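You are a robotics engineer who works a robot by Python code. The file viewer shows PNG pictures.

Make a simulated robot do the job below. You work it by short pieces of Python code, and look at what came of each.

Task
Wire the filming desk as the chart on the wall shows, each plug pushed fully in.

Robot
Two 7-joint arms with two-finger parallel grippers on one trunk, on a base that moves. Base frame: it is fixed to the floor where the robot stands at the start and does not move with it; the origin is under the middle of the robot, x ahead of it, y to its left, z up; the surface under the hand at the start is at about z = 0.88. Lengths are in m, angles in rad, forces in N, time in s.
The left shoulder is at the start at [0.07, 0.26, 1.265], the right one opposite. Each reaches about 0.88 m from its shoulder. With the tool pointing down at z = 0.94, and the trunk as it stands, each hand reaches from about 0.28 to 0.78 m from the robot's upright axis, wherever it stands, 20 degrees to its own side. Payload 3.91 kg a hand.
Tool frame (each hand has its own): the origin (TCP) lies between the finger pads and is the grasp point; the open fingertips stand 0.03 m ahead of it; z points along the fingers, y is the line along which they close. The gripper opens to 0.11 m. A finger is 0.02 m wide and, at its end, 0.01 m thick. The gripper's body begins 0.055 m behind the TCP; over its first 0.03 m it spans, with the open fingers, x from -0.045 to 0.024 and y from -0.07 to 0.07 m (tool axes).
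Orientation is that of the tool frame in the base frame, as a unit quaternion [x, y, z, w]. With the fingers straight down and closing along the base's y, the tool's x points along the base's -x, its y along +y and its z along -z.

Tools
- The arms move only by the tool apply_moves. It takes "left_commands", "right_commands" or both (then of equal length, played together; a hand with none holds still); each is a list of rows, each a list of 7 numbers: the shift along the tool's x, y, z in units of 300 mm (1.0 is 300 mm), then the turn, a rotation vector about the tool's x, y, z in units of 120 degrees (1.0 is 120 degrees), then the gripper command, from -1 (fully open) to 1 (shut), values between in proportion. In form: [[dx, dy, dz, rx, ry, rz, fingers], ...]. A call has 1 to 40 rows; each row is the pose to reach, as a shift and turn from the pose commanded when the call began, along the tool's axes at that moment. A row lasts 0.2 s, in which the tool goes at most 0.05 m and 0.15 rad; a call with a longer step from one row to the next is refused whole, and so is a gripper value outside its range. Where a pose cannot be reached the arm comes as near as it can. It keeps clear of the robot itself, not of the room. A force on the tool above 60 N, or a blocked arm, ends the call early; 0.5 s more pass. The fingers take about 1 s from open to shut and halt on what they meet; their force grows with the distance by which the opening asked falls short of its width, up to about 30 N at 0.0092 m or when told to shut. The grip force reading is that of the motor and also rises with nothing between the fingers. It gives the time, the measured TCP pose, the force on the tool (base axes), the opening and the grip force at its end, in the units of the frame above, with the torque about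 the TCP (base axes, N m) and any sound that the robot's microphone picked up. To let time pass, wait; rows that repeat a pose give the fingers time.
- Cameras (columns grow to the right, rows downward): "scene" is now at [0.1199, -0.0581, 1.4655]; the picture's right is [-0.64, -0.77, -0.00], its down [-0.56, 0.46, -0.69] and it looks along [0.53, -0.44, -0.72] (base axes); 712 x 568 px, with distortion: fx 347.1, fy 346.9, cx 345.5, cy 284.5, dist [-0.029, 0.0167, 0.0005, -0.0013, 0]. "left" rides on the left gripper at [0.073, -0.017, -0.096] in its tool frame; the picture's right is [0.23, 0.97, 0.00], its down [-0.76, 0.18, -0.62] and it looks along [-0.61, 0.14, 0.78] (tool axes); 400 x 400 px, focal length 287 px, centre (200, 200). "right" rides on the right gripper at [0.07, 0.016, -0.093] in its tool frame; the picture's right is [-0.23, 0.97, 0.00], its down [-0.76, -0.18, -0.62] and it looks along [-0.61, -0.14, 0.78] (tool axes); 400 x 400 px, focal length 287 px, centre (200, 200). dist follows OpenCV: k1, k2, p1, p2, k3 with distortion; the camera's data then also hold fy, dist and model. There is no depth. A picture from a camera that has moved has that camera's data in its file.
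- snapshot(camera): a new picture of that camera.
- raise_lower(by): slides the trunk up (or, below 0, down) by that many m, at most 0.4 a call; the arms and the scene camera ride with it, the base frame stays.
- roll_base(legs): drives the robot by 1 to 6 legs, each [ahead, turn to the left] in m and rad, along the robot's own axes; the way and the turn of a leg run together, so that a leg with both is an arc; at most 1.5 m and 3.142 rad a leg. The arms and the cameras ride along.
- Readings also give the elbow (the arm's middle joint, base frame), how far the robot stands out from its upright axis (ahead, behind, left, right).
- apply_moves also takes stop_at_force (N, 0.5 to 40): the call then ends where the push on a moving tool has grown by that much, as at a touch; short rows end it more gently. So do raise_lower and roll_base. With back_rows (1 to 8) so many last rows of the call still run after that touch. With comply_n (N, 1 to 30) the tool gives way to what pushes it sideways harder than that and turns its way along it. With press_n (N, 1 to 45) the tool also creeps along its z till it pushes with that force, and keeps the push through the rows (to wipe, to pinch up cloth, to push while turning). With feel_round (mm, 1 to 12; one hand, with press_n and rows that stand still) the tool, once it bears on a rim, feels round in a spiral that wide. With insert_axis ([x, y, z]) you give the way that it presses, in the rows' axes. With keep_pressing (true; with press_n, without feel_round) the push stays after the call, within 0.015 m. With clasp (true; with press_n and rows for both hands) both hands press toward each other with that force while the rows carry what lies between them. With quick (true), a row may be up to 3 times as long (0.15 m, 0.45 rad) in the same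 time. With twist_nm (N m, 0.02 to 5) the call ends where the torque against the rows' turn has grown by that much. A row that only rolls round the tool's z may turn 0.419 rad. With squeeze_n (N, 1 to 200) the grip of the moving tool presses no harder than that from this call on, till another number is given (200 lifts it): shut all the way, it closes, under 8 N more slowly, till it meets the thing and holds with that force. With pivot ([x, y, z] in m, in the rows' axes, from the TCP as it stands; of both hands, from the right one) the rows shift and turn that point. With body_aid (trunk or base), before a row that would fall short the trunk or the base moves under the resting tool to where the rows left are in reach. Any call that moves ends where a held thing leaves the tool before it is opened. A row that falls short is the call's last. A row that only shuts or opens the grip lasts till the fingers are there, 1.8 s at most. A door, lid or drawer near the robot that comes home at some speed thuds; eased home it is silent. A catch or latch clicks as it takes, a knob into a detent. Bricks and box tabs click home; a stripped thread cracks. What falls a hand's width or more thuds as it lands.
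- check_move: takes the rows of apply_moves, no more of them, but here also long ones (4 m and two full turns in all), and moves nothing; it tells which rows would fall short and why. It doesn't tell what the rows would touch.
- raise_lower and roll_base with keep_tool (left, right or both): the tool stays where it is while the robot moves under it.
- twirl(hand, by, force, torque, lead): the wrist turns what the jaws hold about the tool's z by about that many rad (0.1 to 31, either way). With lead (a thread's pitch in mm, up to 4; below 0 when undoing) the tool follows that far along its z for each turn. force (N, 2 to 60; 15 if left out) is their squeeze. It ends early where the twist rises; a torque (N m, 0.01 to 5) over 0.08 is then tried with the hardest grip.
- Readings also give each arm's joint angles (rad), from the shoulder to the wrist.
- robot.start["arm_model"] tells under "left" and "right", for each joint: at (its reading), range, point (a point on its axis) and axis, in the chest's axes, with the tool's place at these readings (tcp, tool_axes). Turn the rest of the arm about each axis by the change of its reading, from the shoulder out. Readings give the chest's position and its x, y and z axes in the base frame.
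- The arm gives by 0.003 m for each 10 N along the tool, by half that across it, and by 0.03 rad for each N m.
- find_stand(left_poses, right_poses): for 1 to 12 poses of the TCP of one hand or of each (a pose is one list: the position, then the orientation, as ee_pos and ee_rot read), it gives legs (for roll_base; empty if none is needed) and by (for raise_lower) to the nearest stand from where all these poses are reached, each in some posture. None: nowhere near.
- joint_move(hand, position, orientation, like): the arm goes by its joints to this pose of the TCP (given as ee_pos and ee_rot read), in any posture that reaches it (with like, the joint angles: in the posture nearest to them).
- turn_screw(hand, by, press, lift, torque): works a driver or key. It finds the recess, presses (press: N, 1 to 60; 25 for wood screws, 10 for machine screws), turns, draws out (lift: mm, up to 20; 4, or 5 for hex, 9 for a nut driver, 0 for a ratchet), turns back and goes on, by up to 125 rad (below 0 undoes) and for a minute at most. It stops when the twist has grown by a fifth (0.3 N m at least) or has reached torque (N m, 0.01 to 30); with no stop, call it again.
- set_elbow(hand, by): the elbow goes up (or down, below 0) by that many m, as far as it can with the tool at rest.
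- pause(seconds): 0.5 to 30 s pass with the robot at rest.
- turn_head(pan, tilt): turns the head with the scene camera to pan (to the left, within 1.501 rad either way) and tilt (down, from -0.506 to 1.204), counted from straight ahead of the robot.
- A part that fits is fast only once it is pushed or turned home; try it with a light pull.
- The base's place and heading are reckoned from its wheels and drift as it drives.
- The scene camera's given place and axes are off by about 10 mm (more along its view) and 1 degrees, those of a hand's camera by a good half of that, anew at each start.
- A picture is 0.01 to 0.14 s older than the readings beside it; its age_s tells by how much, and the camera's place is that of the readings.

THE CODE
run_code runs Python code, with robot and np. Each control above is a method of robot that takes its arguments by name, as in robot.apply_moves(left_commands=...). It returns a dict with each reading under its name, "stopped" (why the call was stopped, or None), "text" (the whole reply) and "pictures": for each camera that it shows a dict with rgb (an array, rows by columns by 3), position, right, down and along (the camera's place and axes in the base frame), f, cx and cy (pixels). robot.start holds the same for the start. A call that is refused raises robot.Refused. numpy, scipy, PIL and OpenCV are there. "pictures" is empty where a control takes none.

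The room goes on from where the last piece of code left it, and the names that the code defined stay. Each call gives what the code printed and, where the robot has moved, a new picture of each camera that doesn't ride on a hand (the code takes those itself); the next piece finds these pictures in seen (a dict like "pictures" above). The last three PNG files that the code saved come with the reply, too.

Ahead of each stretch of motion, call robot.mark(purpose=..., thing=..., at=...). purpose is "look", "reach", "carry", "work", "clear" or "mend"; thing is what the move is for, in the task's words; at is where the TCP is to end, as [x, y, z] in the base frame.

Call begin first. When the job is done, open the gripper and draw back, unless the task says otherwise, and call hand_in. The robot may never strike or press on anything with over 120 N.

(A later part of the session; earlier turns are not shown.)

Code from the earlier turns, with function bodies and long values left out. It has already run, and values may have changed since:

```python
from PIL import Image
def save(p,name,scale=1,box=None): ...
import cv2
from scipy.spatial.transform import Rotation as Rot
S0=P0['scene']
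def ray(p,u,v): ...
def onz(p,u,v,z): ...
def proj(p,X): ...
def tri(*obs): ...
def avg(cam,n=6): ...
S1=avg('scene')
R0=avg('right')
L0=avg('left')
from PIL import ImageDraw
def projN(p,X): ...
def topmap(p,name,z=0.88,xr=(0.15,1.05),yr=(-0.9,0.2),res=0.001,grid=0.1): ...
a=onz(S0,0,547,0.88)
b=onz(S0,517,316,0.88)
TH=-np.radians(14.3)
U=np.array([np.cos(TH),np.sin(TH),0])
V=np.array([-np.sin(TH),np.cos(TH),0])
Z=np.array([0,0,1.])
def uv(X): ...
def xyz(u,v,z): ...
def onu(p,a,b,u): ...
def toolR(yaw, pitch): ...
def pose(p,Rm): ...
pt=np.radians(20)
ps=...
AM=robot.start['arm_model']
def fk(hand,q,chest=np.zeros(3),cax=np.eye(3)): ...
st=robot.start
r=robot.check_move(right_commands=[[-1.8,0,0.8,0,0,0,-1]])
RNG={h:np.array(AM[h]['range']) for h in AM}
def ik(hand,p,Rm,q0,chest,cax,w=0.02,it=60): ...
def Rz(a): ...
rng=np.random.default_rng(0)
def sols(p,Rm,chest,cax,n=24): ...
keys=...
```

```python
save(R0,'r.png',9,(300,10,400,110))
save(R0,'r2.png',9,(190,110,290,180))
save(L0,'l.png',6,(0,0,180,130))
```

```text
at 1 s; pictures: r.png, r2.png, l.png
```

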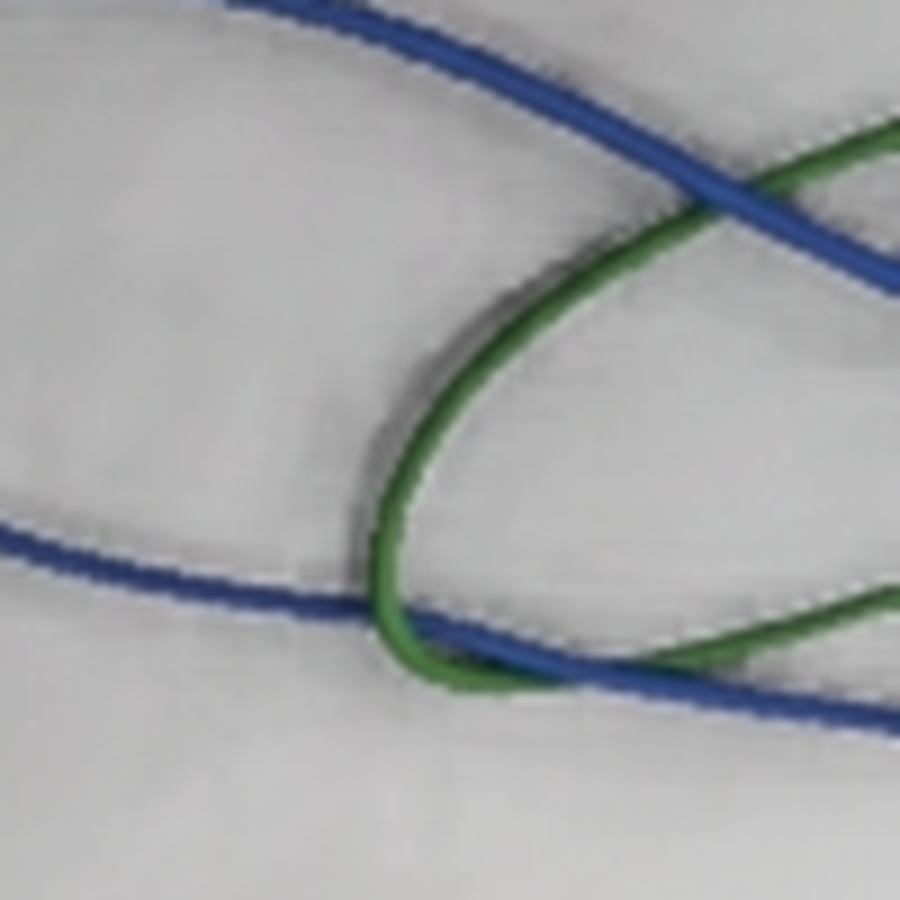

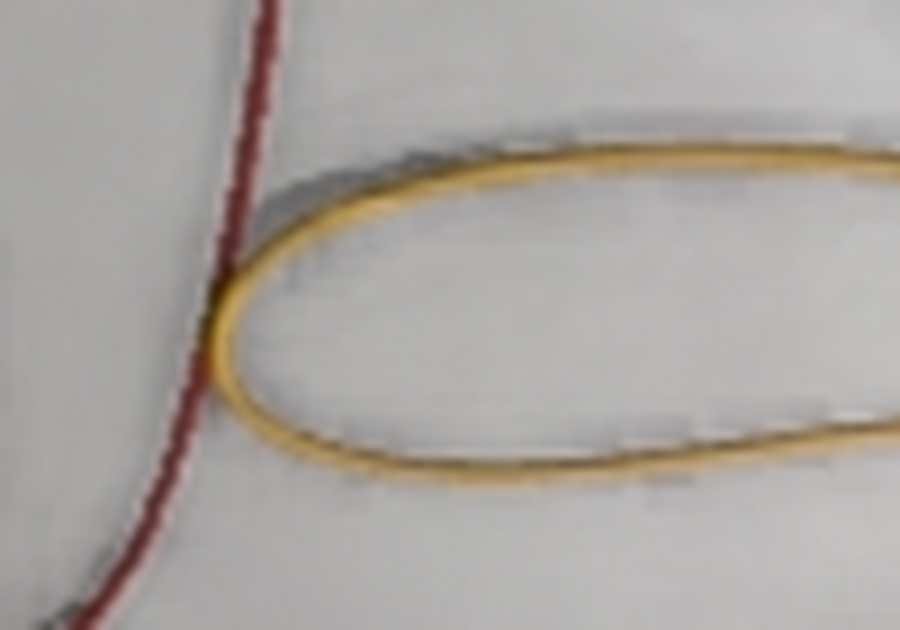

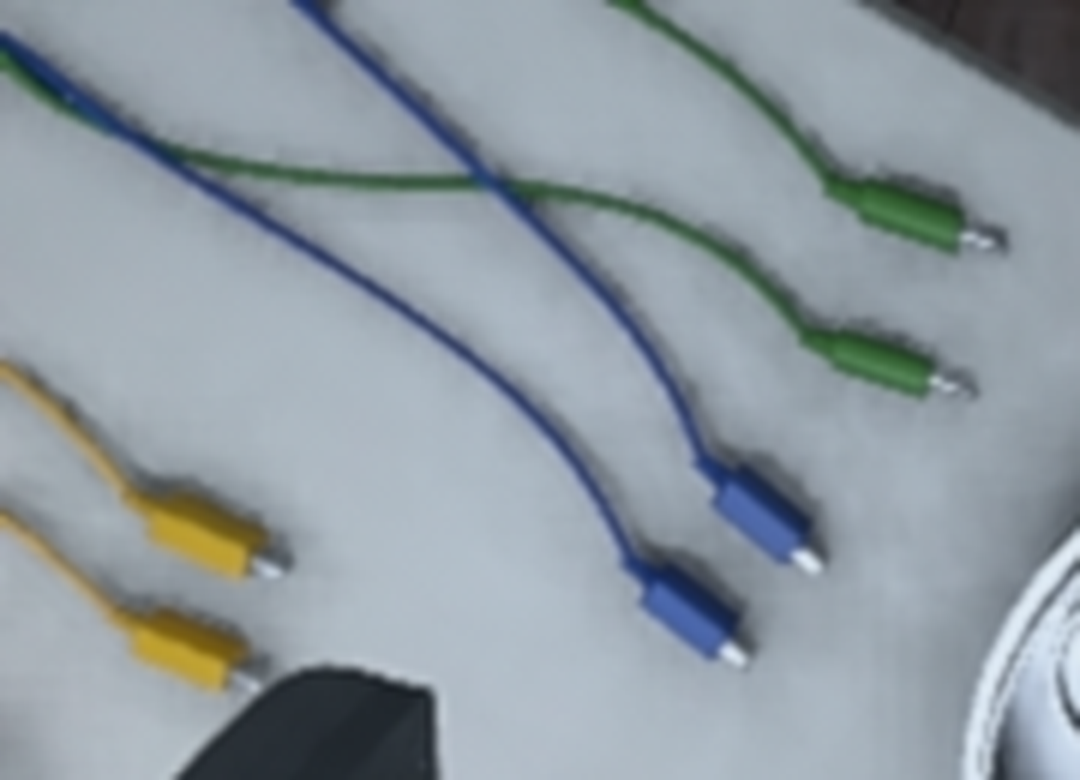

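```python
def endpose(legs,x=0,y=0,h=0):
    for a,t in legs:
        if abs(t)<1e-6: x+=a*np.cos(h);y+=a*np.sin(h)
        else: x+=a/t*(np.sin(h+t)-np.sin(h));y-=a/t*(np.cos(h+t)-np.cos(h))
        h+=t
    return x,y,h
for u in (1.0,1.1,1.2,1.3,1.4):
    r=robot.find_stand(right_poses=[pose(xyz(u,-0.2,1.0),toolR(TH,np.radians(15)))])
    if r.get('legs') is not None:
        x,y,h=endpose(r['legs']); print(u,uv(np.array([x,y,0])),np.degrees(h-TH),r['by'])
    else: print(u,r['text'])
```

```text
1.0 [0.2907 0.0741 0.    ] 14.3 0.0
1.1 [0.3819 0.0201 0.    ] 14.3 0.0
1.2 [ 0.3277 -0.0714  0.    ] 44.322988464855136 0.0
1.3 legs: None
by: None
1.4 legs: None
by: None
at 1 s; pictures: scene
```

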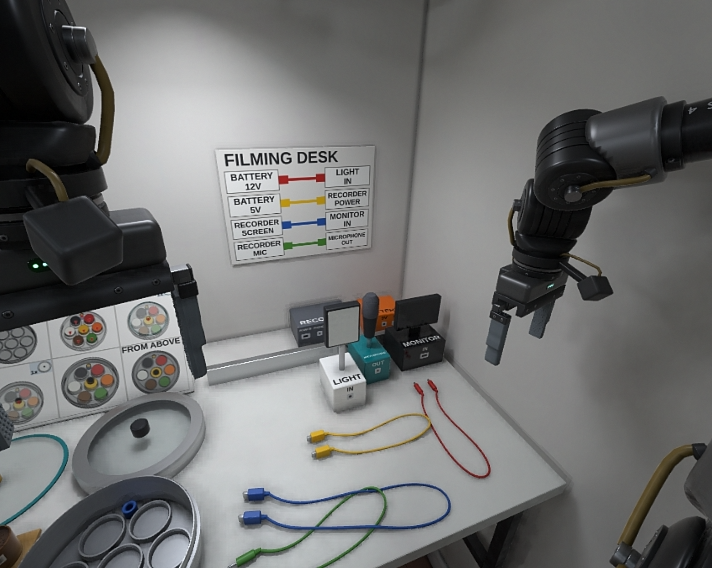

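```python
def manifold(p,Rm,chest,cax,n=14):
    out=[]
    seeds=[[1.6,1.0,-2.1,1.5,-0.9,-0.1,2.6],[1.6,1.7,-2.1,2.0,-0.9,-0.3,1.0],[0.0,2.3,-0.1,2.0,-1,0.6,1.0],[0.5,1.9,-1.0,2.2,-0.5,-0.3,0.8],[2.0,1.2,-2.5,2.0,-0.5,-0.3,1.0],[0.8,1.2,-1.2,2.2,-1.2,-0.3,1.0],[2.5,1.5,-2.5,2.0,-0.9,0.3,1.5]]
    for s in seeds:
        q,e,pts=ik('right',p,Rm,s,chest,cax,it=50)
        if e<1e-3: out.append((q,pts))
    return out
keys={'bat':(0.985,-0.5,0.94,0),'rec':(0.985,-0.21,0.94,0),'mon':(0.76,-0.49,0.94,0),'red':(0.69,-0.45,0.91,0),'yel':(0.62,-0.16,0.91,80),'blu':(0.53,-0.02,0.91,75)}
for (su,sv,sh,sz) in [(0.33,0.09,20,1.33),(0.33,0.09,20,1.40)]:
    print('stand',su,sv,sh,sz)
    chest=xyz(su,sv,sz);cax=Rz(TH+np.radians(sh))
    for k,(u,v,z,yw) in keys.items():
        ss=manifold(xyz(u,v,z),toolR(TH+np.radians(yw),np.radians(15)),chest,cax,16)
        ss.sort(key=lambda s:s[1][3][2])
        print(' ',k,len(ss))
        for q,pts in ss[::max(1,len(ss)//3)]: print('    ',np.round(q,2),np.round(uv(pts[3]),2))
```

```text
stand 0.33 0.09 20 1.33
  bat 6
     [ 0.71  1.3  -0.85  0.86 -1.09 -0.03  1.37] [ 0.7  -0.43  1.25]
     [ 1.52  1.34 -2.18  1.01 -0.71  0.28  1.77] [ 0.71 -0.43  1.31]
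     [ 1.72  1.3  -2.54  1.05 -0.56  0.34  1.91] [ 0.72 -0.43  1.32]
  rec 6
     [ 0.74  1.02 -0.73  1.55 -1.42 -0.56  2.18] [ 0.74 -0.37  1.19]
     [ 1.55  1.09 -2.06  1.64 -0.9  -0.25  2.44] [ 0.78 -0.36  1.31]
     [ 1.74  1.02 -2.39  1.66 -0.74 -0.18  2.53] [ 0.8  -0.35  1.35]
  mon 7
     [ 2.24  2.2  -2.15  1.72 -1.35 -0.36  1.47] [ 0.46 -0.48  1.19]
     [ 1.67  2.   -2.12  1.79 -0.86 -0.16  1.65] [ 0.48 -0.51  1.3 ]
     [ 0.6   1.87 -1.63  1.82 -0.29 -0.05  1.88] [ 0.57 -0.5   1.4 ]
     [ 0.47  1.87 -1.56  1.82 -0.24 -0.05  1.9 ] [ 0.58 -0.49  1.4 ]
  red 7
     [ 2.22  2.42 -2.14  1.93 -1.36 -0.46  1.46] [ 0.39 -0.45  1.16]
     [ 1.59  2.1  -2.27  1.99 -0.66 -0.3   1.64] [ 0.44 -0.51  1.31]
     [ 0.66  1.87 -1.92  2.   -0.08 -0.25  1.82] [ 0.56 -0.5   1.39]
     [ 0.35  1.84 -1.73  2.    0.05 -0.25  1.86] [ 0.58 -0.49  1.4 ]
  yel 0
  blu 0
stand 0.33 0.09 20 1.4
  bat 7
     [ 0.58  1.09 -0.43  0.52 -1.08 -0.22  0.99] [ 0.72 -0.4   1.26]
     [ 0.78  1.2  -1.17  0.69 -0.88  0.14  1.41] [ 0.72 -0.41  1.29]
     [ 1.28  1.21 -2.27  0.87 -0.41  0.38  1.95] [ 0.74 -0.41  1.34]
     [ 1.38  1.19 -2.51  0.9  -0.27  0.41  2.09] [ 0.74 -0.4   1.35]
  rec 6
     [ 0.62  0.96 -0.73  1.42 -1.21 -0.6   1.99] [ 0.73 -0.36  1.22]
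     [ 1.41  1.01 -2.11  1.51 -0.71 -0.25  2.4 ] [ 0.79 -0.34  1.35]
     [ 1.54  0.95 -2.36  1.53 -0.59 -0.2   2.49] [ 0.81 -0.33  1.37]
  mon 7
     [ 2.44  2.3  -2.31  1.56 -1.26 -0.47  1.24] [ 0.46 -0.46  1.21]
     [ 1.63  1.84 -2.46  1.67 -0.48 -0.12  1.69] [ 0.53 -0.51  1.37]
     [ 0.45  1.7  -1.66  1.68 -0.11 -0.07  1.9 ] [ 0.6  -0.49  1.42]
     [ 0.36  1.7  -1.59  1.68 -0.09 -0.07  1.91] [ 0.61 -0.49  1.42]
  red 7
     [ 2.37  2.53 -2.26  1.75 -1.25 -0.57  1.19] [ 0.39 -0.42  1.17]
     [ 1.27  1.75 -2.55  1.84 -0.04 -0.26  1.77] [ 0.56 -0.5   1.39]
     [ 0.47  1.66 -1.91  1.84  0.13 -0.27  1.86] [ 0.6  -0.49  1.4 ]
     [ 0.21  1.65 -1.69  1.84  0.16 -0.27  1.87] [ 0.61 -0.49  1.4 ]
  yel 7
     [-0.49  1.06 -0.32  2.31 -0.9  -0.74  0.81] [ 0.53 -0.46  1.21]
     [ 0.24  1.31 -1.41  2.31 -0.36 -0.74  0.81] [ 0.64 -0.45  1.28]
     [ 1.09  1.18 -2.54  2.31  0.07 -0.74  0.81] [ 0.72 -0.41  1.3 ]
     [ 1.09  1.18 -2.55  2.31  0.07 -0.74  0.81] [ 0.72 -0.41  1.3 ]
  blu 6
     [ 0.49  0.8  -1.96  2.4   0.03 -1.34  0.87] [ 0.69 -0.32  1.14]
     [ 0.55  0.78 -1.96  2.4  -0.21 -1.34  1.13] [ 0.7  -0.31  1.15]
     [ 0.76  0.62 -2.13  2.4  -0.64 -1.35  1.75] [ 0.75 -0.25  1.15]
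at 1 s; pictures: none, as the robot has not moved
```

```python
tgt=Rz(0.09)@np.array([0.3449,-0.5311,1.32])+np.array([0.3445,0.0155,0])
robot.mark(purpose='reach',thing='yellow cable (stand at the filming desk)',at=list(map(float,tgt)))
r=robot.raise_lower(by=0.12); print(r['stopped'],r['right_ee_pos'])
r=robot.roll_base(legs=[[0.345,0.09]]); print(r['text'])
r=robot.turn_head(pan=-0.85,tilt=0.85)
last=r
R1=avg('right'); S2=avg('scene')
save(R1,'r.png',2.5)
```

```text
None [0.3451, -0.5313, 1.3211]
clock: 6.1
left_ee_pos: [0.739, 0.0185, 1.4568]
left_ee_rot: [-0.042, 0.999, 0.0, 0.0]
left_contact_force: [0.5, -0.7, 0.4]
left_torque: [-0.02, 0.06, 0.01]
left_width: 0.1098
left_finger_force: 0.0
left_joint angles: [2.7, -0.063, -1.95, 1.641, -0.944, 1.089, -2.866]
left_elbow: [0.573, 0.2445, 1.7182]
right_ee_pos: [0.7397, -0.4859, 1.3217]
right_ee_rot: [-0.044, 0.999, 0.0, -0.001]
right_contact_force: [0.1, -0.6, 0.2]
right_torque: [0.0, 0.0, -0.05]
right_width: 0.1098
right_finger_force: 0.0
right_joint angles: [0.003, 2.365, -0.131, 2.051, -1.04, 0.634, 2.171]
right_elbow: [0.4927, -0.5036, 1.6511]
trunk travel left (down, up): [-0.894, 0.046]
robot x, y, heading: [0.3515, 0.0133, 0.083]
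stands out: [0.437, 0.284, 0.323, 0.607]
chest position: [0.3521, 0.0141, 1.3843]
chest axes: [[0.9964, 0.0846, -0.0015], [-0.0846, 0.9964, 0.0003], [0.0015, -0.0001, 1.0]]
head pan, tilt: [-0.6, 0.452]
at 7 s; pictures: scene, r.png
```

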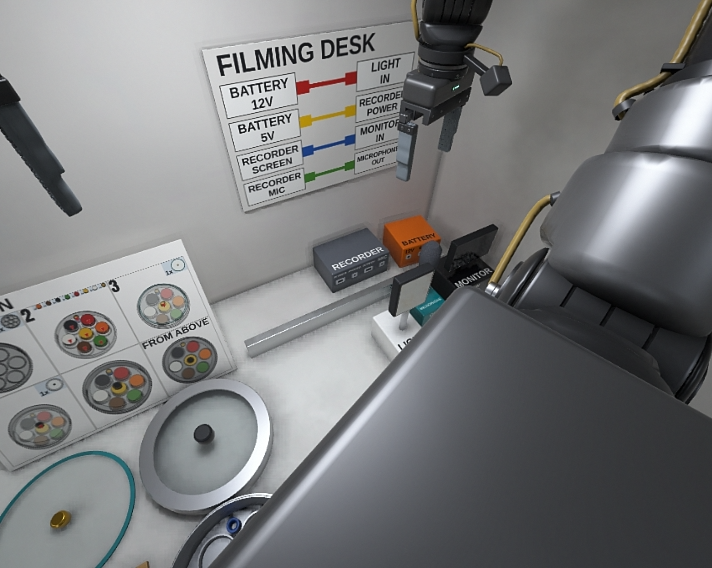

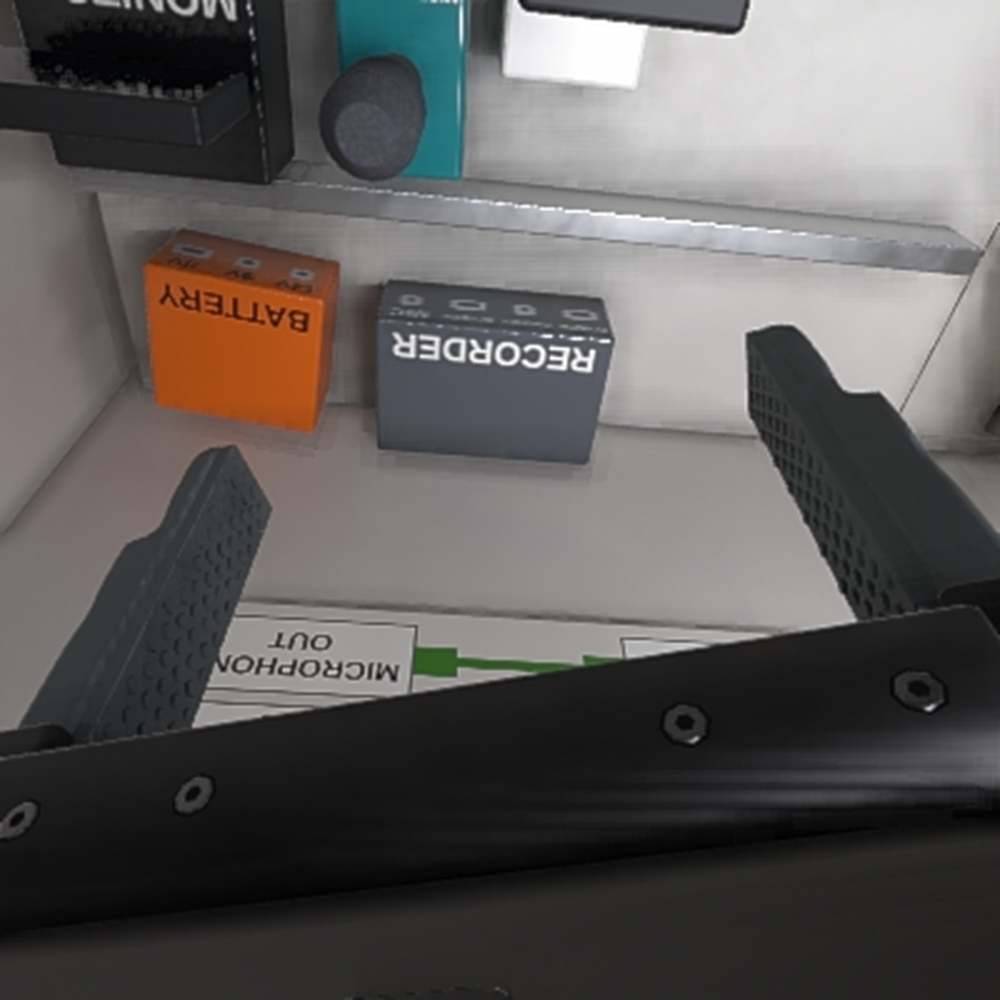

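```python
L1=avg('left')
def saveR(p,name,scale,box):
    im=Image.fromarray(np.clip(np.asarray(p['rgb']),0,255).astype(np.uint8)).crop(box)
    im=im.resize((int(im.width*scale),int(im.height*scale)),Image.LANCZOS).rotate(180); im.save(name)
save(R1,'r.png',6,(50,55,260,195))
save(S2,'s.png',7,(300,200,470,330))
save(L1,'l.png',2.5)
```

```text
at 7 s; pictures: r.png, s.png, l.png
```

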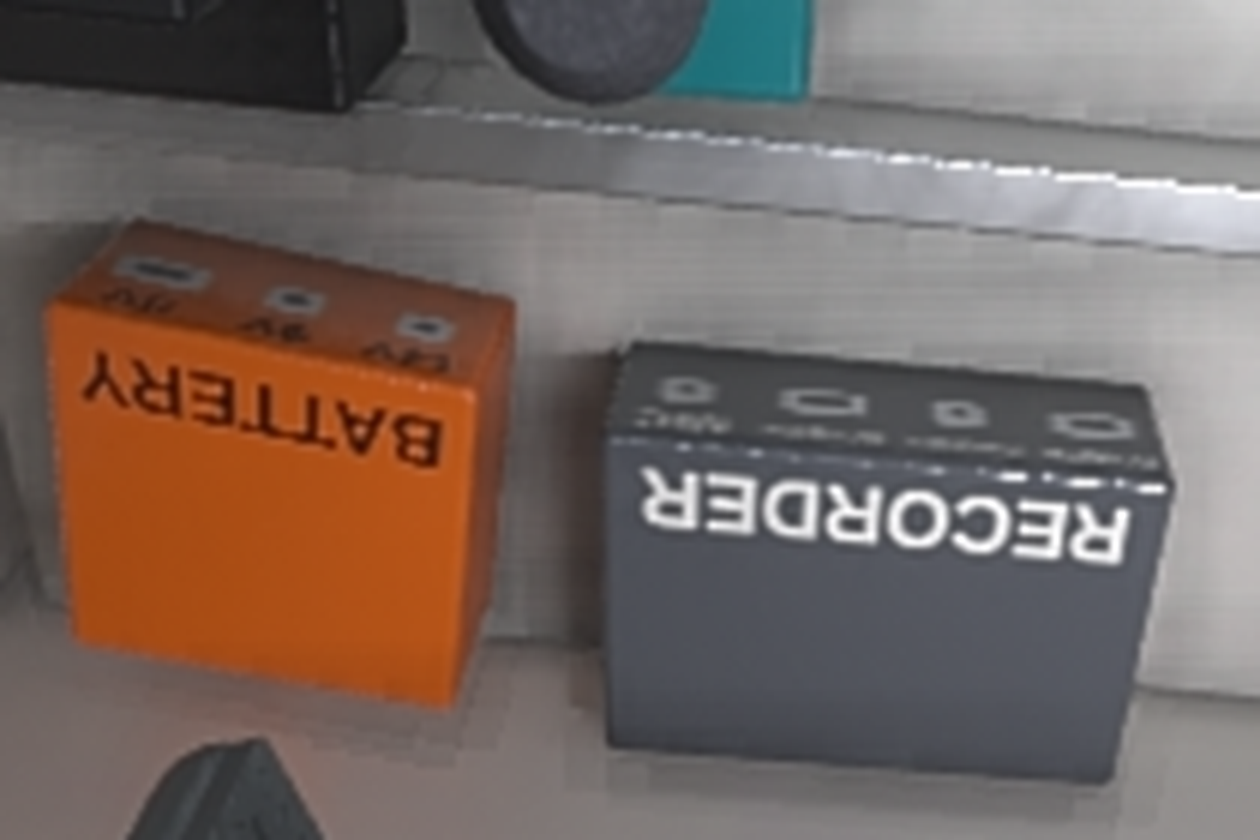

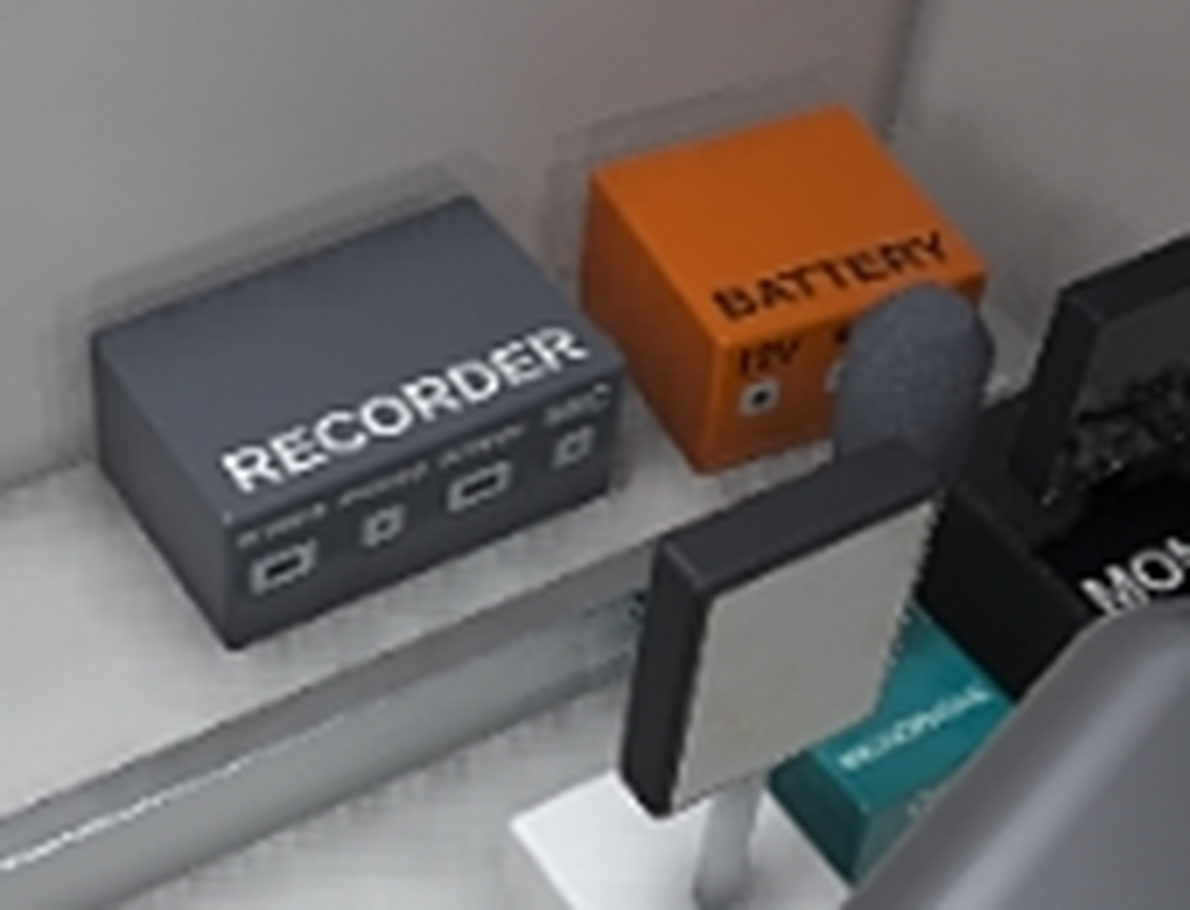

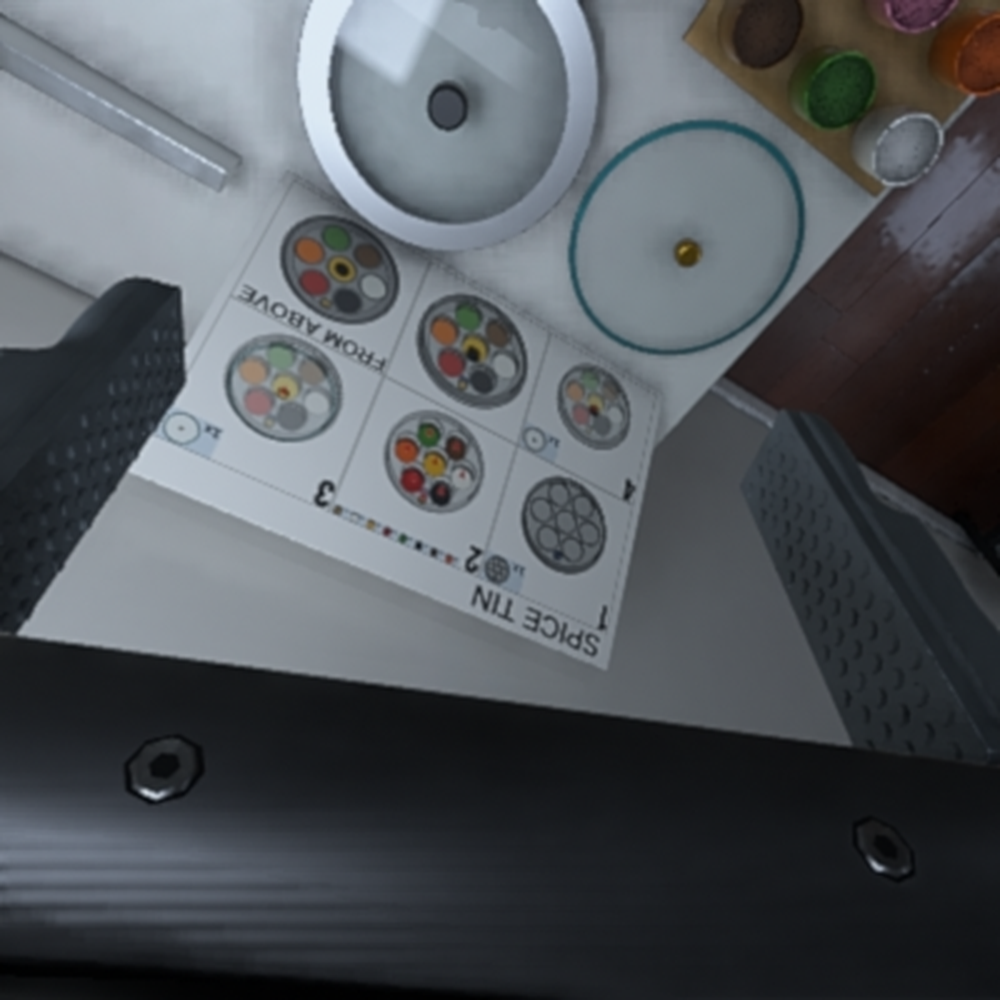

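```python
def cp(x,y,box,sc): return (box[0]+x/sc-0.5,box[1]+y/sc-0.5)
rb=lambda x,y: cp(x,y,(50,55),6); sb=lambda x,y: cp(x,y,(300,200),7)
for n,a,b in [('power',(1093,425),(284,567)),('phones',(960,414),(382,526)),('screen',(823,403),(478,486)),('mic',(687,389),(574,446)),('12v',(427,327),(762,398)),('rec fl top',(1173,484),(225,515)),('rec fr top',(610,436),(623,352)),('rec bl top',(1113,783),(92,335)),('rec br top',(610,745),(467,194)),('bat fl top',(473,392),(722,340)),('bat fr top',(47,302),(990,270)),('bat bl top',(455,708),(592,178)),('bat br top',(76,642),(845,105)),('rec fl bot',(1143,383),(232,650)),('bat fl bot',(515,298),(700,473))]:
    X,e=tri((R1,*rb(*a)),(S2,*sb(*b))); print(n,uv(X),e)
print('--- on planes, right cam')
for n,a in [('rec fl bot',(1143,383)),('rec fr bot',(630,342)),('bat fl bot',(515,298)),('bat fr bot',(138,221)),('rail foot',(1200,137))]:
    print(n,uv(onz(R1,*rb(*a),0.88)))
for n,a in [('power',(1093,425)),('screen',(823,403)),('mic',(687,389)),('12v',(427,327)),('9v',(297,300)),('5v',(163,272))]:
    print(n,uv(onz(R1,*rb(*a),0.914)))
for z in (0.905,0.915,0.925): print('rail top',z,uv(onz(R1,*rb(1200,188),z)),uv(onz(R1,*rb(1200,250),z)))
print(uv(tri((R1,392,101),(L1,96,64))[0]),uv(tri((R1,388,110),(L1,89,76),(S2,250,341))[0]))
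for n,a,b in [('mic top',(372/2.5,128/2.5),(930,320)),('mon top fl',(203/2.5,108/2.5),(1100,325)),('mon top bl',(200/2.5,146/2.5),(1062,290)),('light top bl',(740/2.5,33/2.5),(662,540)),('light top br',(520/2.5,8/2.5),(905,440))]:
    X,e=tri((R1,*a),(S2,*sb(*b))); print(n,uv(X),e)
```

```text
power [ 0.9813 -0.211   0.9168] [0.0066, 0.0066]
phones [ 0.9811 -0.2523  0.9179] [0.0061, 0.0061]
screen [ 0.9813 -0.2942  0.9184] [0.0057, 0.0057]
mic [ 0.9789 -0.3351  0.9225] [0.0051, 0.0051]
12v [ 0.9648 -0.411   0.9254] [0.0033, 0.0033]
rec fl top [ 0.983  -0.1897  0.9526] [0.008, 0.008]
rec fr top [ 0.977  -0.3521  0.9646] [0.0056, 0.0056]
rec bl top [ 1.0904 -0.1886  0.9525] [0.0075, 0.0075]
rec br top [ 1.0875 -0.3532  0.9582] [0.0067, 0.0067]
bat fl top [ 0.9685 -0.3905  0.9613] [0.0045, 0.0045]
bat fr top [ 0.9517 -0.5022  0.9631] [0.0017, 0.0017]
bat bl top [ 1.0759 -0.4029  0.9574] [0.0039, 0.0039]
bat br top [ 1.055  -0.5117  0.9686] [0.0027, 0.0027]
rec fl bot [ 0.9828 -0.1903  0.8789] [0.0079, 0.0079]
bat fl bot [ 0.9689 -0.3914  0.889 ] [0.0048, 0.0048]
--- on planes, right cam
rec fl bot [ 0.975  -0.1951  0.88  ]
rec fr bot [ 0.9787 -0.3598  0.88  ]
bat fl bot [ 0.9683 -0.3957  0.88  ]
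bat fr bot [ 0.9565 -0.509   0.88  ]
rail foot [ 0.8986 -0.1928  0.88  ]
power [ 0.9763 -0.2141  0.914 ]
screen [ 0.9779 -0.2971  0.914 ]
mic [ 0.9778 -0.3385  0.914 ]
12v [ 0.9667 -0.4155  0.914 ]
9v [ 0.9625 -0.4529  0.914 ]
5v [ 0.9582 -0.4907  0.914 ]
rail top 0.905 [ 0.9059 -0.1946  0.905 ] [ 0.9233 -0.1909  0.905 ]
rail top 0.915 [ 0.9031 -0.1966  0.915 ] [ 0.9201 -0.1929  0.915 ]
rail top 0.925 [ 0.9003 -0.1986  0.925 ] [ 0.9169 -0.195   0.925 ]
[0.8978 0.0596 0.9061] [0.9184 0.0549 0.9214]
mic top [ 0.8279 -0.3375  1.1081] [0.0011, 0.0011]
mon top fl [ 0.8345 -0.4176  1.0662] [0.0016, 0.0016]
mon top bl [ 0.8517 -0.4198  1.0661] [0.0006, 0.0006]
light top bl [ 0.7825 -0.2103  1.1243] [0.0017, 0.0017]
light top br [ 0.7819 -0.2866  1.1246] [0.0, 0.0]
at 7 s; pictures: none, as the robot has not moved
```

```python
save(S0,'a.png',16,(165,222,225,267))
save(L1,'b.png',12,(45,35,125,95))
save(S2,'c.png',16,(235,315,295,365))
```

```text
at 7 s; pictures: a.png, b.png, c.png
```

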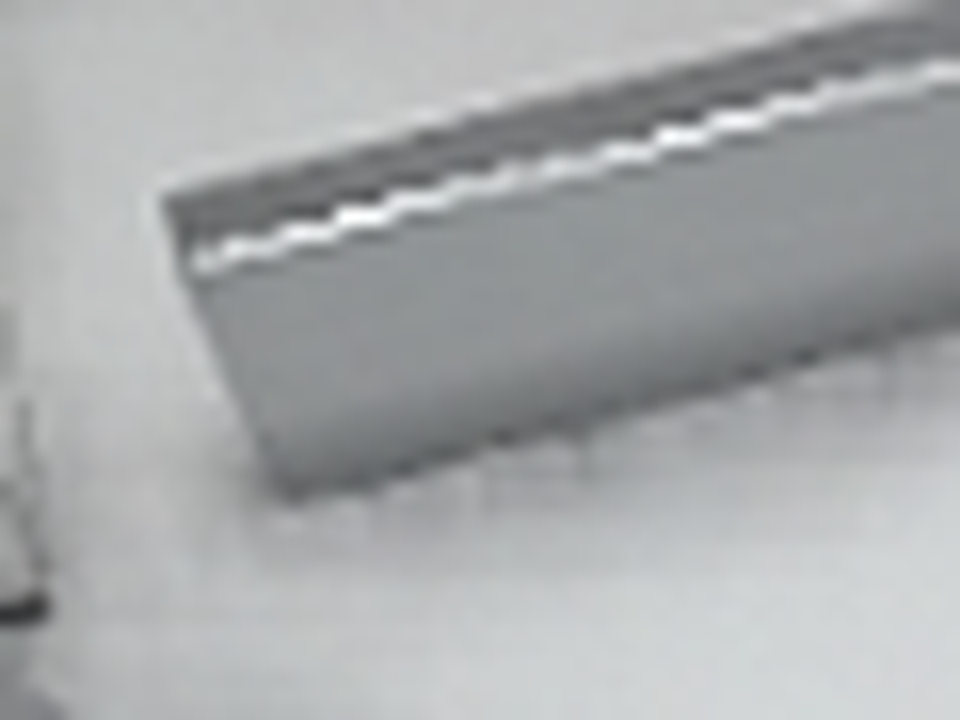

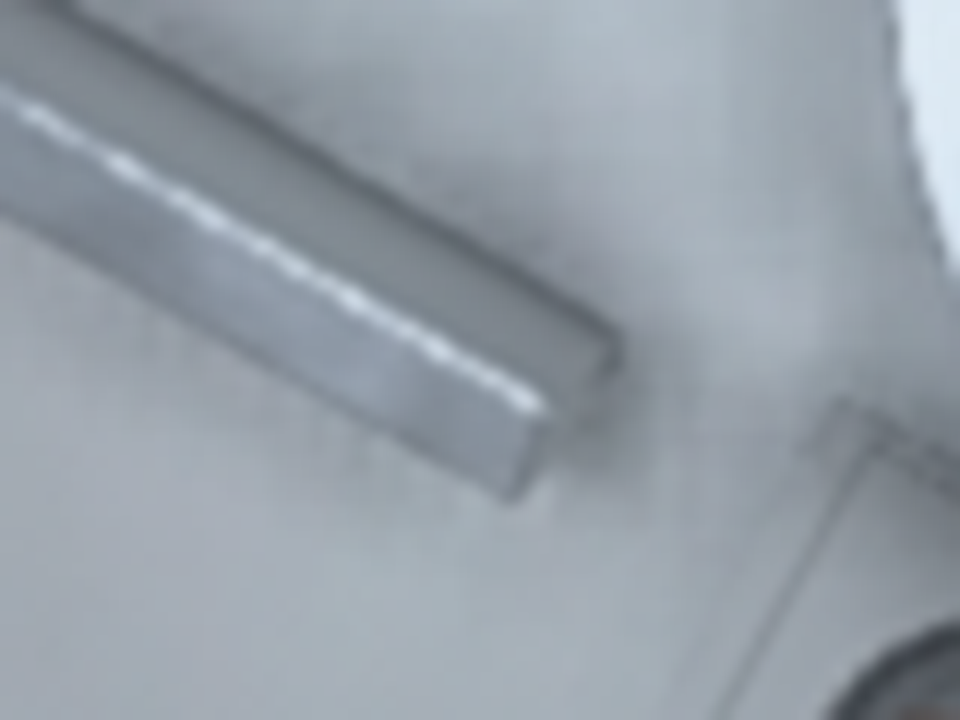

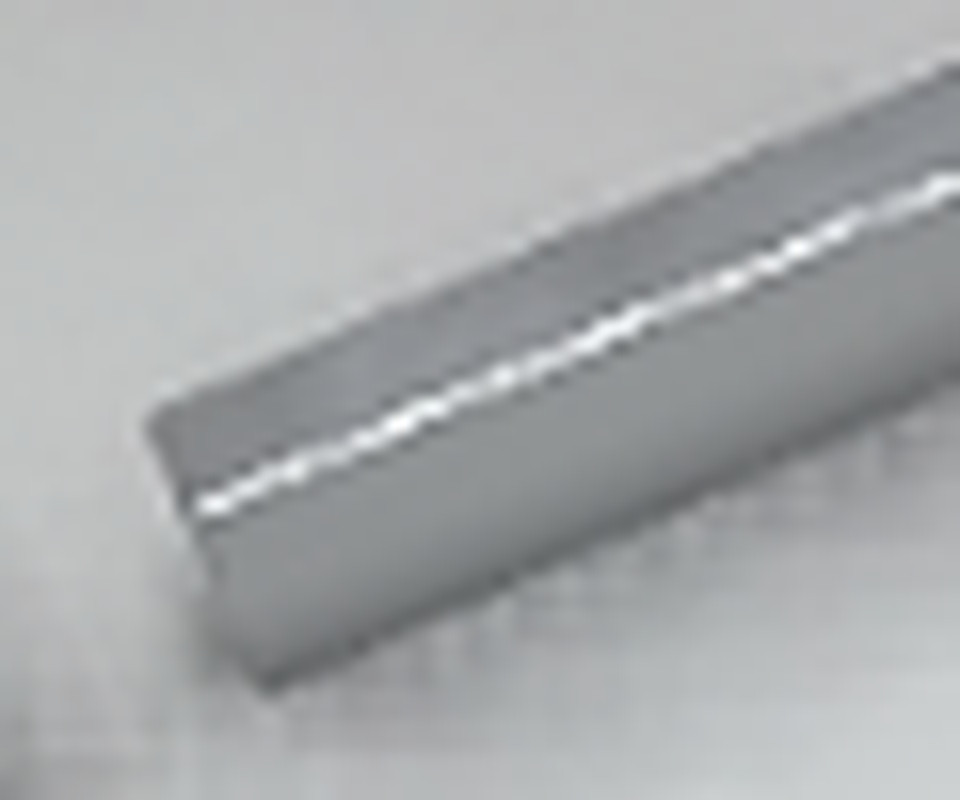

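```python
for p,box,sc,foot,top,back in [(S0,(165,222),16,(283,503),(192,270),(162,200)),(L1,(45,35),12,(622,340),(548,412),(515,503)),(S2,(235,315),16,(265,693),(192,513),(148,418))]:
    F=onz(p,*cp(*foot,box,sc),0.88); T=onu(p,*cp(*top,box,sc),F@U); B=onz(p,*cp(*back,box,sc),T[2]); print(uv(F),uv(T),uv(B))
F=onz(S2,*sb(232,650),0.88); print(uv(F),uv(onu(S2,*sb(284,567),F@U)),uv(onu(S2,*sb(225,515),F@U)))
F=onz(S2,*sb(700,473),0.88); print(uv(F),uv(onu(S2,*sb(762,398),F@U-0.002)),uv(onu(S2,*sb(722,340),F@U)))
```

```text
[0.9138 0.0658 0.88  ] [0.9138 0.0641 0.927 ] [0.9341 0.0662 0.927 ]
[0.8978 0.0549 0.88  ] [0.8978 0.0556 0.9273] [0.9152 0.0557 0.9273]
[0.9099 0.0659 0.88  ] [0.9099 0.0658 0.9286] [0.9273 0.0662 0.9286]
[ 0.9905 -0.1872  0.88  ] [ 0.9905 -0.21    0.9143] [ 0.9905 -0.1867  0.9545]
[ 0.9801 -0.3953  0.88  ] [ 0.9781 -0.4193  0.9122] [ 0.9801 -0.3952  0.9526]
at 7 s; pictures: none, as the robot has not moved
```

```python
for n,a in [('back edge',(700,434)),('back edge',(620,427)),('back edge',(350,405)),('corner',(137,375)),('right edge',(97,195)),('right edge',(118,290))]:
    print(n,uv(onz(R1,a[0]/2.5-.5,a[1]/2.5-.5,0.88)))
for n,a in [('rec bl top',(1113,783)),('rec br top',(610,745)),('rec fl top',(1173,484)),('rec fr top',(610,436)),('bat fl top',(473,392)),('bat fr top',(47,302)),('bat bl top',(455,708)),('bat br top',(76,642))]:
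    print(n,uv(onz(R1,*rb(*a),0.953)))
for n,a in [('mon back l',(335,110)),('mic back l',(808,100))]: print(n,uv(onz(R1,*rb(*a),0.953)))
for a in [(1200,250),(600,192),(300,165),(100,148)]: print('rail back',uv(onz(R1,*rb(*a),0.928)))
print('chart on the wall', uv(tri((R1,415/2.5,627/2.5),(S2,356,176))[0]))
topmap(R1,'m1.png',z=0.953,xr=(0.6,1.1),yr=(-0.9,-0.3),res=0.0005,grid=0.05)
save(R1,'r.png',8,(20,120,170,200))
save(S2,'s.png',8,(200,230,340,330))
```

```text
back edge [ 1.09   -0.0842  0.88  ]
back edge [ 1.0902 -0.156   0.88  ]
back edge [ 1.0927 -0.3911  0.88  ]
corner [ 1.0822 -0.5669  0.88  ]
right edge [ 0.9382 -0.5653  0.88  ]
right edge [ 1.0084 -0.5662  0.88  ]
rec bl top [ 1.0816 -0.1924  0.953 ]
rec br top [ 1.0838 -0.3565  0.953 ]
rec fl top [ 0.975  -0.1943  0.953 ]
rec fr top [ 0.9773 -0.3565  0.953 ]
bat fl top [ 0.9682 -0.3946  0.953 ]
bat fr top [ 0.9546 -0.5079  0.953 ]
bat bl top [ 1.0747 -0.4054  0.953 ]
bat br top [ 1.0626 -0.5205  0.953 ]
mon back l [ 0.8965 -0.4256  0.953 ]
mic back l [ 0.8816 -0.3069  0.953 ]
rail back [ 0.916  -0.1956  0.928 ]
rail back [ 0.9178 -0.3625  0.928 ]
rail back [ 0.9191 -0.4435  0.928 ]
rail back [ 0.9203 -0.4967  0.928 ]
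chart on the wall [ 1.0864 -0.3106  1.1338]
at 7 s; pictures: m1.png, r.png, s.png
```

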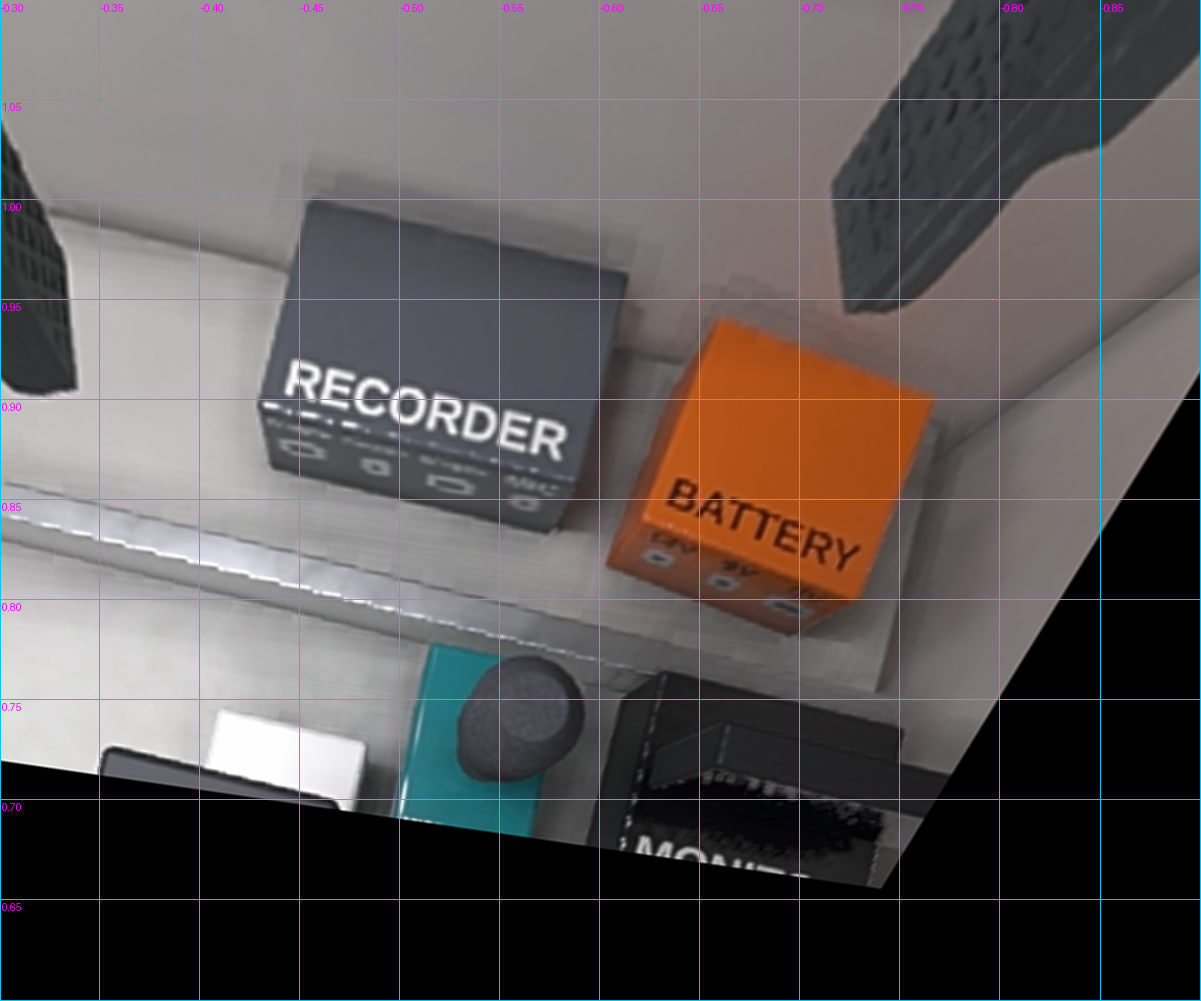

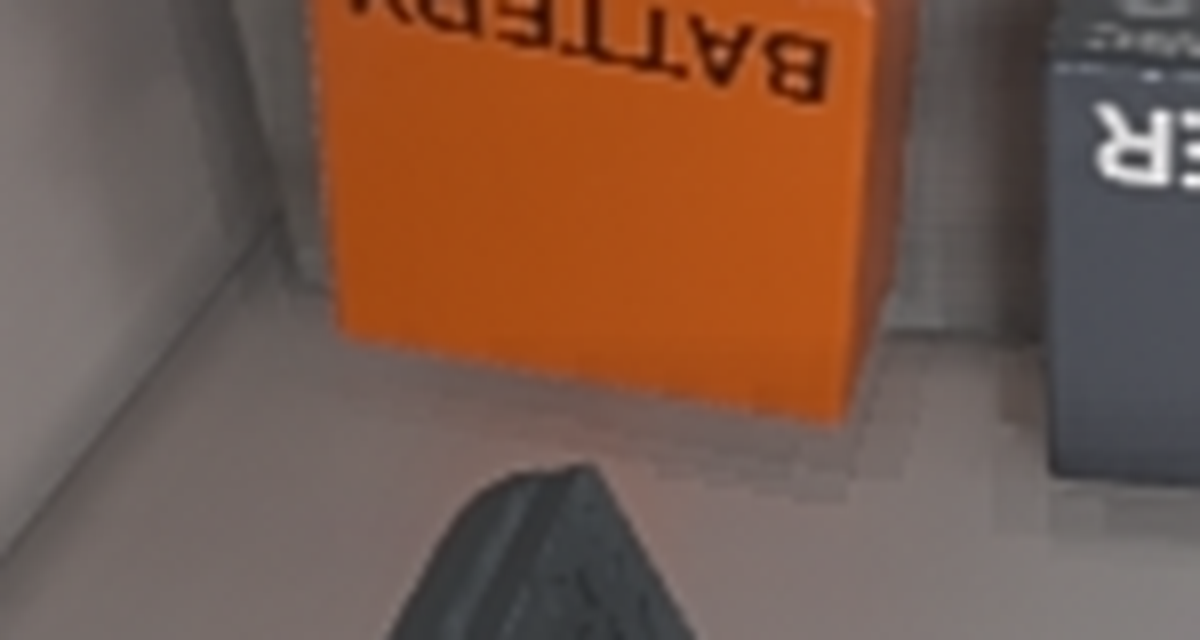

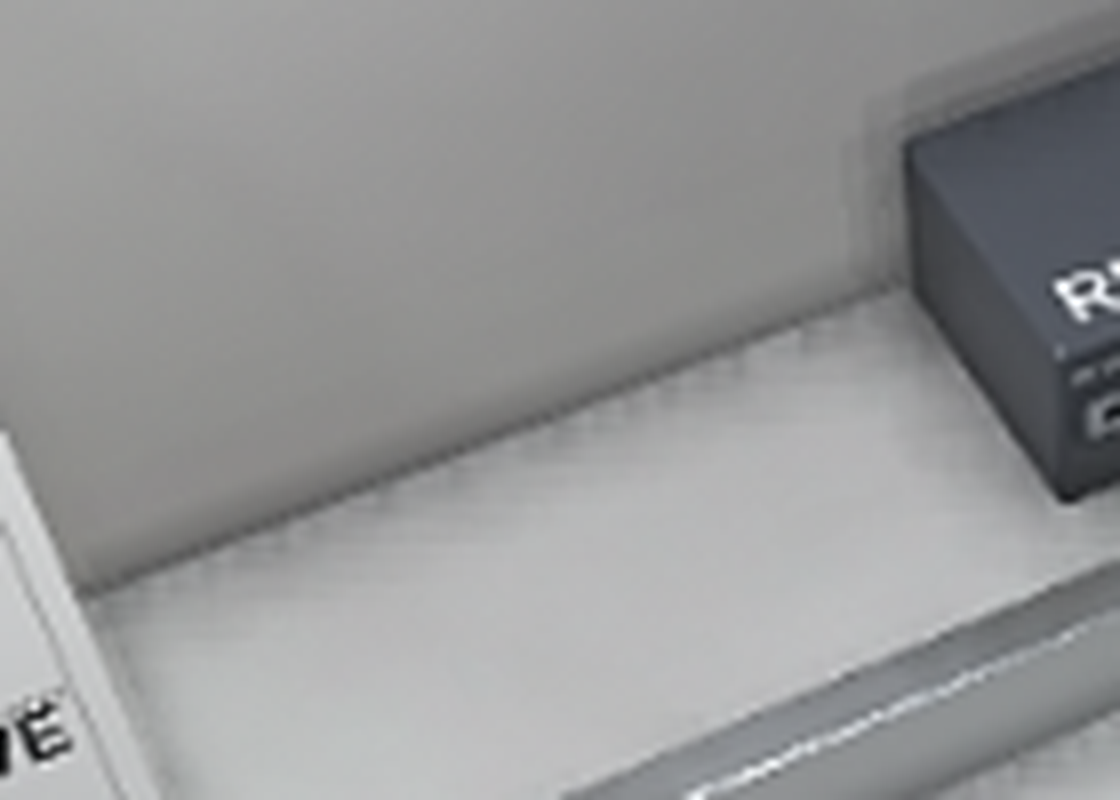

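```python
def toolpose(r,h='right'): return np.array(r[h+'_ee_pos'],float),Rot.from_quat(r[h+'_ee_rot']).as_matrix()
def overlay(p,name,box,sc,segs=(),pts=(),rot=False):
    im=Image.fromarray(np.clip(np.asarray(p['rgb']),0,255).astype(np.uint8)).crop(box)
    im=im.resize((int(im.width*sc),int(im.height*sc)),Image.BICUBIC); d=ImageDraw.Draw(im)
    f=lambda X: tuple((proj(p,X)+0.5-np.array(box[:2]))*sc)
    for a,b,c in segs: d.line([f(a),f(b)],fill=c,width=1)
    for X,c in pts:
        x,y=f(X); d.ellipse([x-3,y-3,x+3,y+3],outline=c)
    if rot: im=im.rotate(180)
    im.save(name)
def boxsegs(c,Rm,lo,hi,col):
    import itertools
    P={k:c+Rm@np.array([(lo,hi)[k[i]][i] for i in range(3)]) for k in itertools.product((0,1),repeat=3)}
    return [(P[a],P[b],col) for a in P for b in P if a<b and sum(x!=y for x,y in zip(a,b))==1]
p0,Rt0=toolpose(robot.start)
camR=np.stack([R0['right'],R0['down'],R0['along']],1)
segs=boxsegs(p0,Rt0,(-0.045,-0.07,-0.085),(0.024,0.07,-0.055),(255,0,0))+boxsegs(R0['position'],camR,(-0.02,-0.02,-0.025),(0.02,0.02,0),(0,255,0))+boxsegs(p0,Rt0,(-0.01,0.055,-0.02),(0.01,0.065,0.03),(0,255,255))+boxsegs(p0,Rt0,(-0.01,-0.065,-0.02),(0.01,-0.055,0.03),(0,255,255))
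overlay(S1,'a.png',(470,130,660,380),4.5,segs)
overlay(S0,'b.png',(440,0,630,220),5,segs)
p1,Rt1=toolpose(robot.start,'left')
camL=np.stack([L0['right'],L0['down'],L0['along']],1)
segs=boxsegs(p1,Rt1,(-0.045,-0.07,-0.085),(0.024,0.07,-0.055),(255,0,0))+boxsegs(L0['position'],camL,(-0.02,-0.02,-0.025),(0.02,0.02,0),(0,255,0))
overlay(S1,'c.png',(0,0,260,420),2.5,segs)
```

```text
at 7 s; pictures: a.png, b.png, c.png
```

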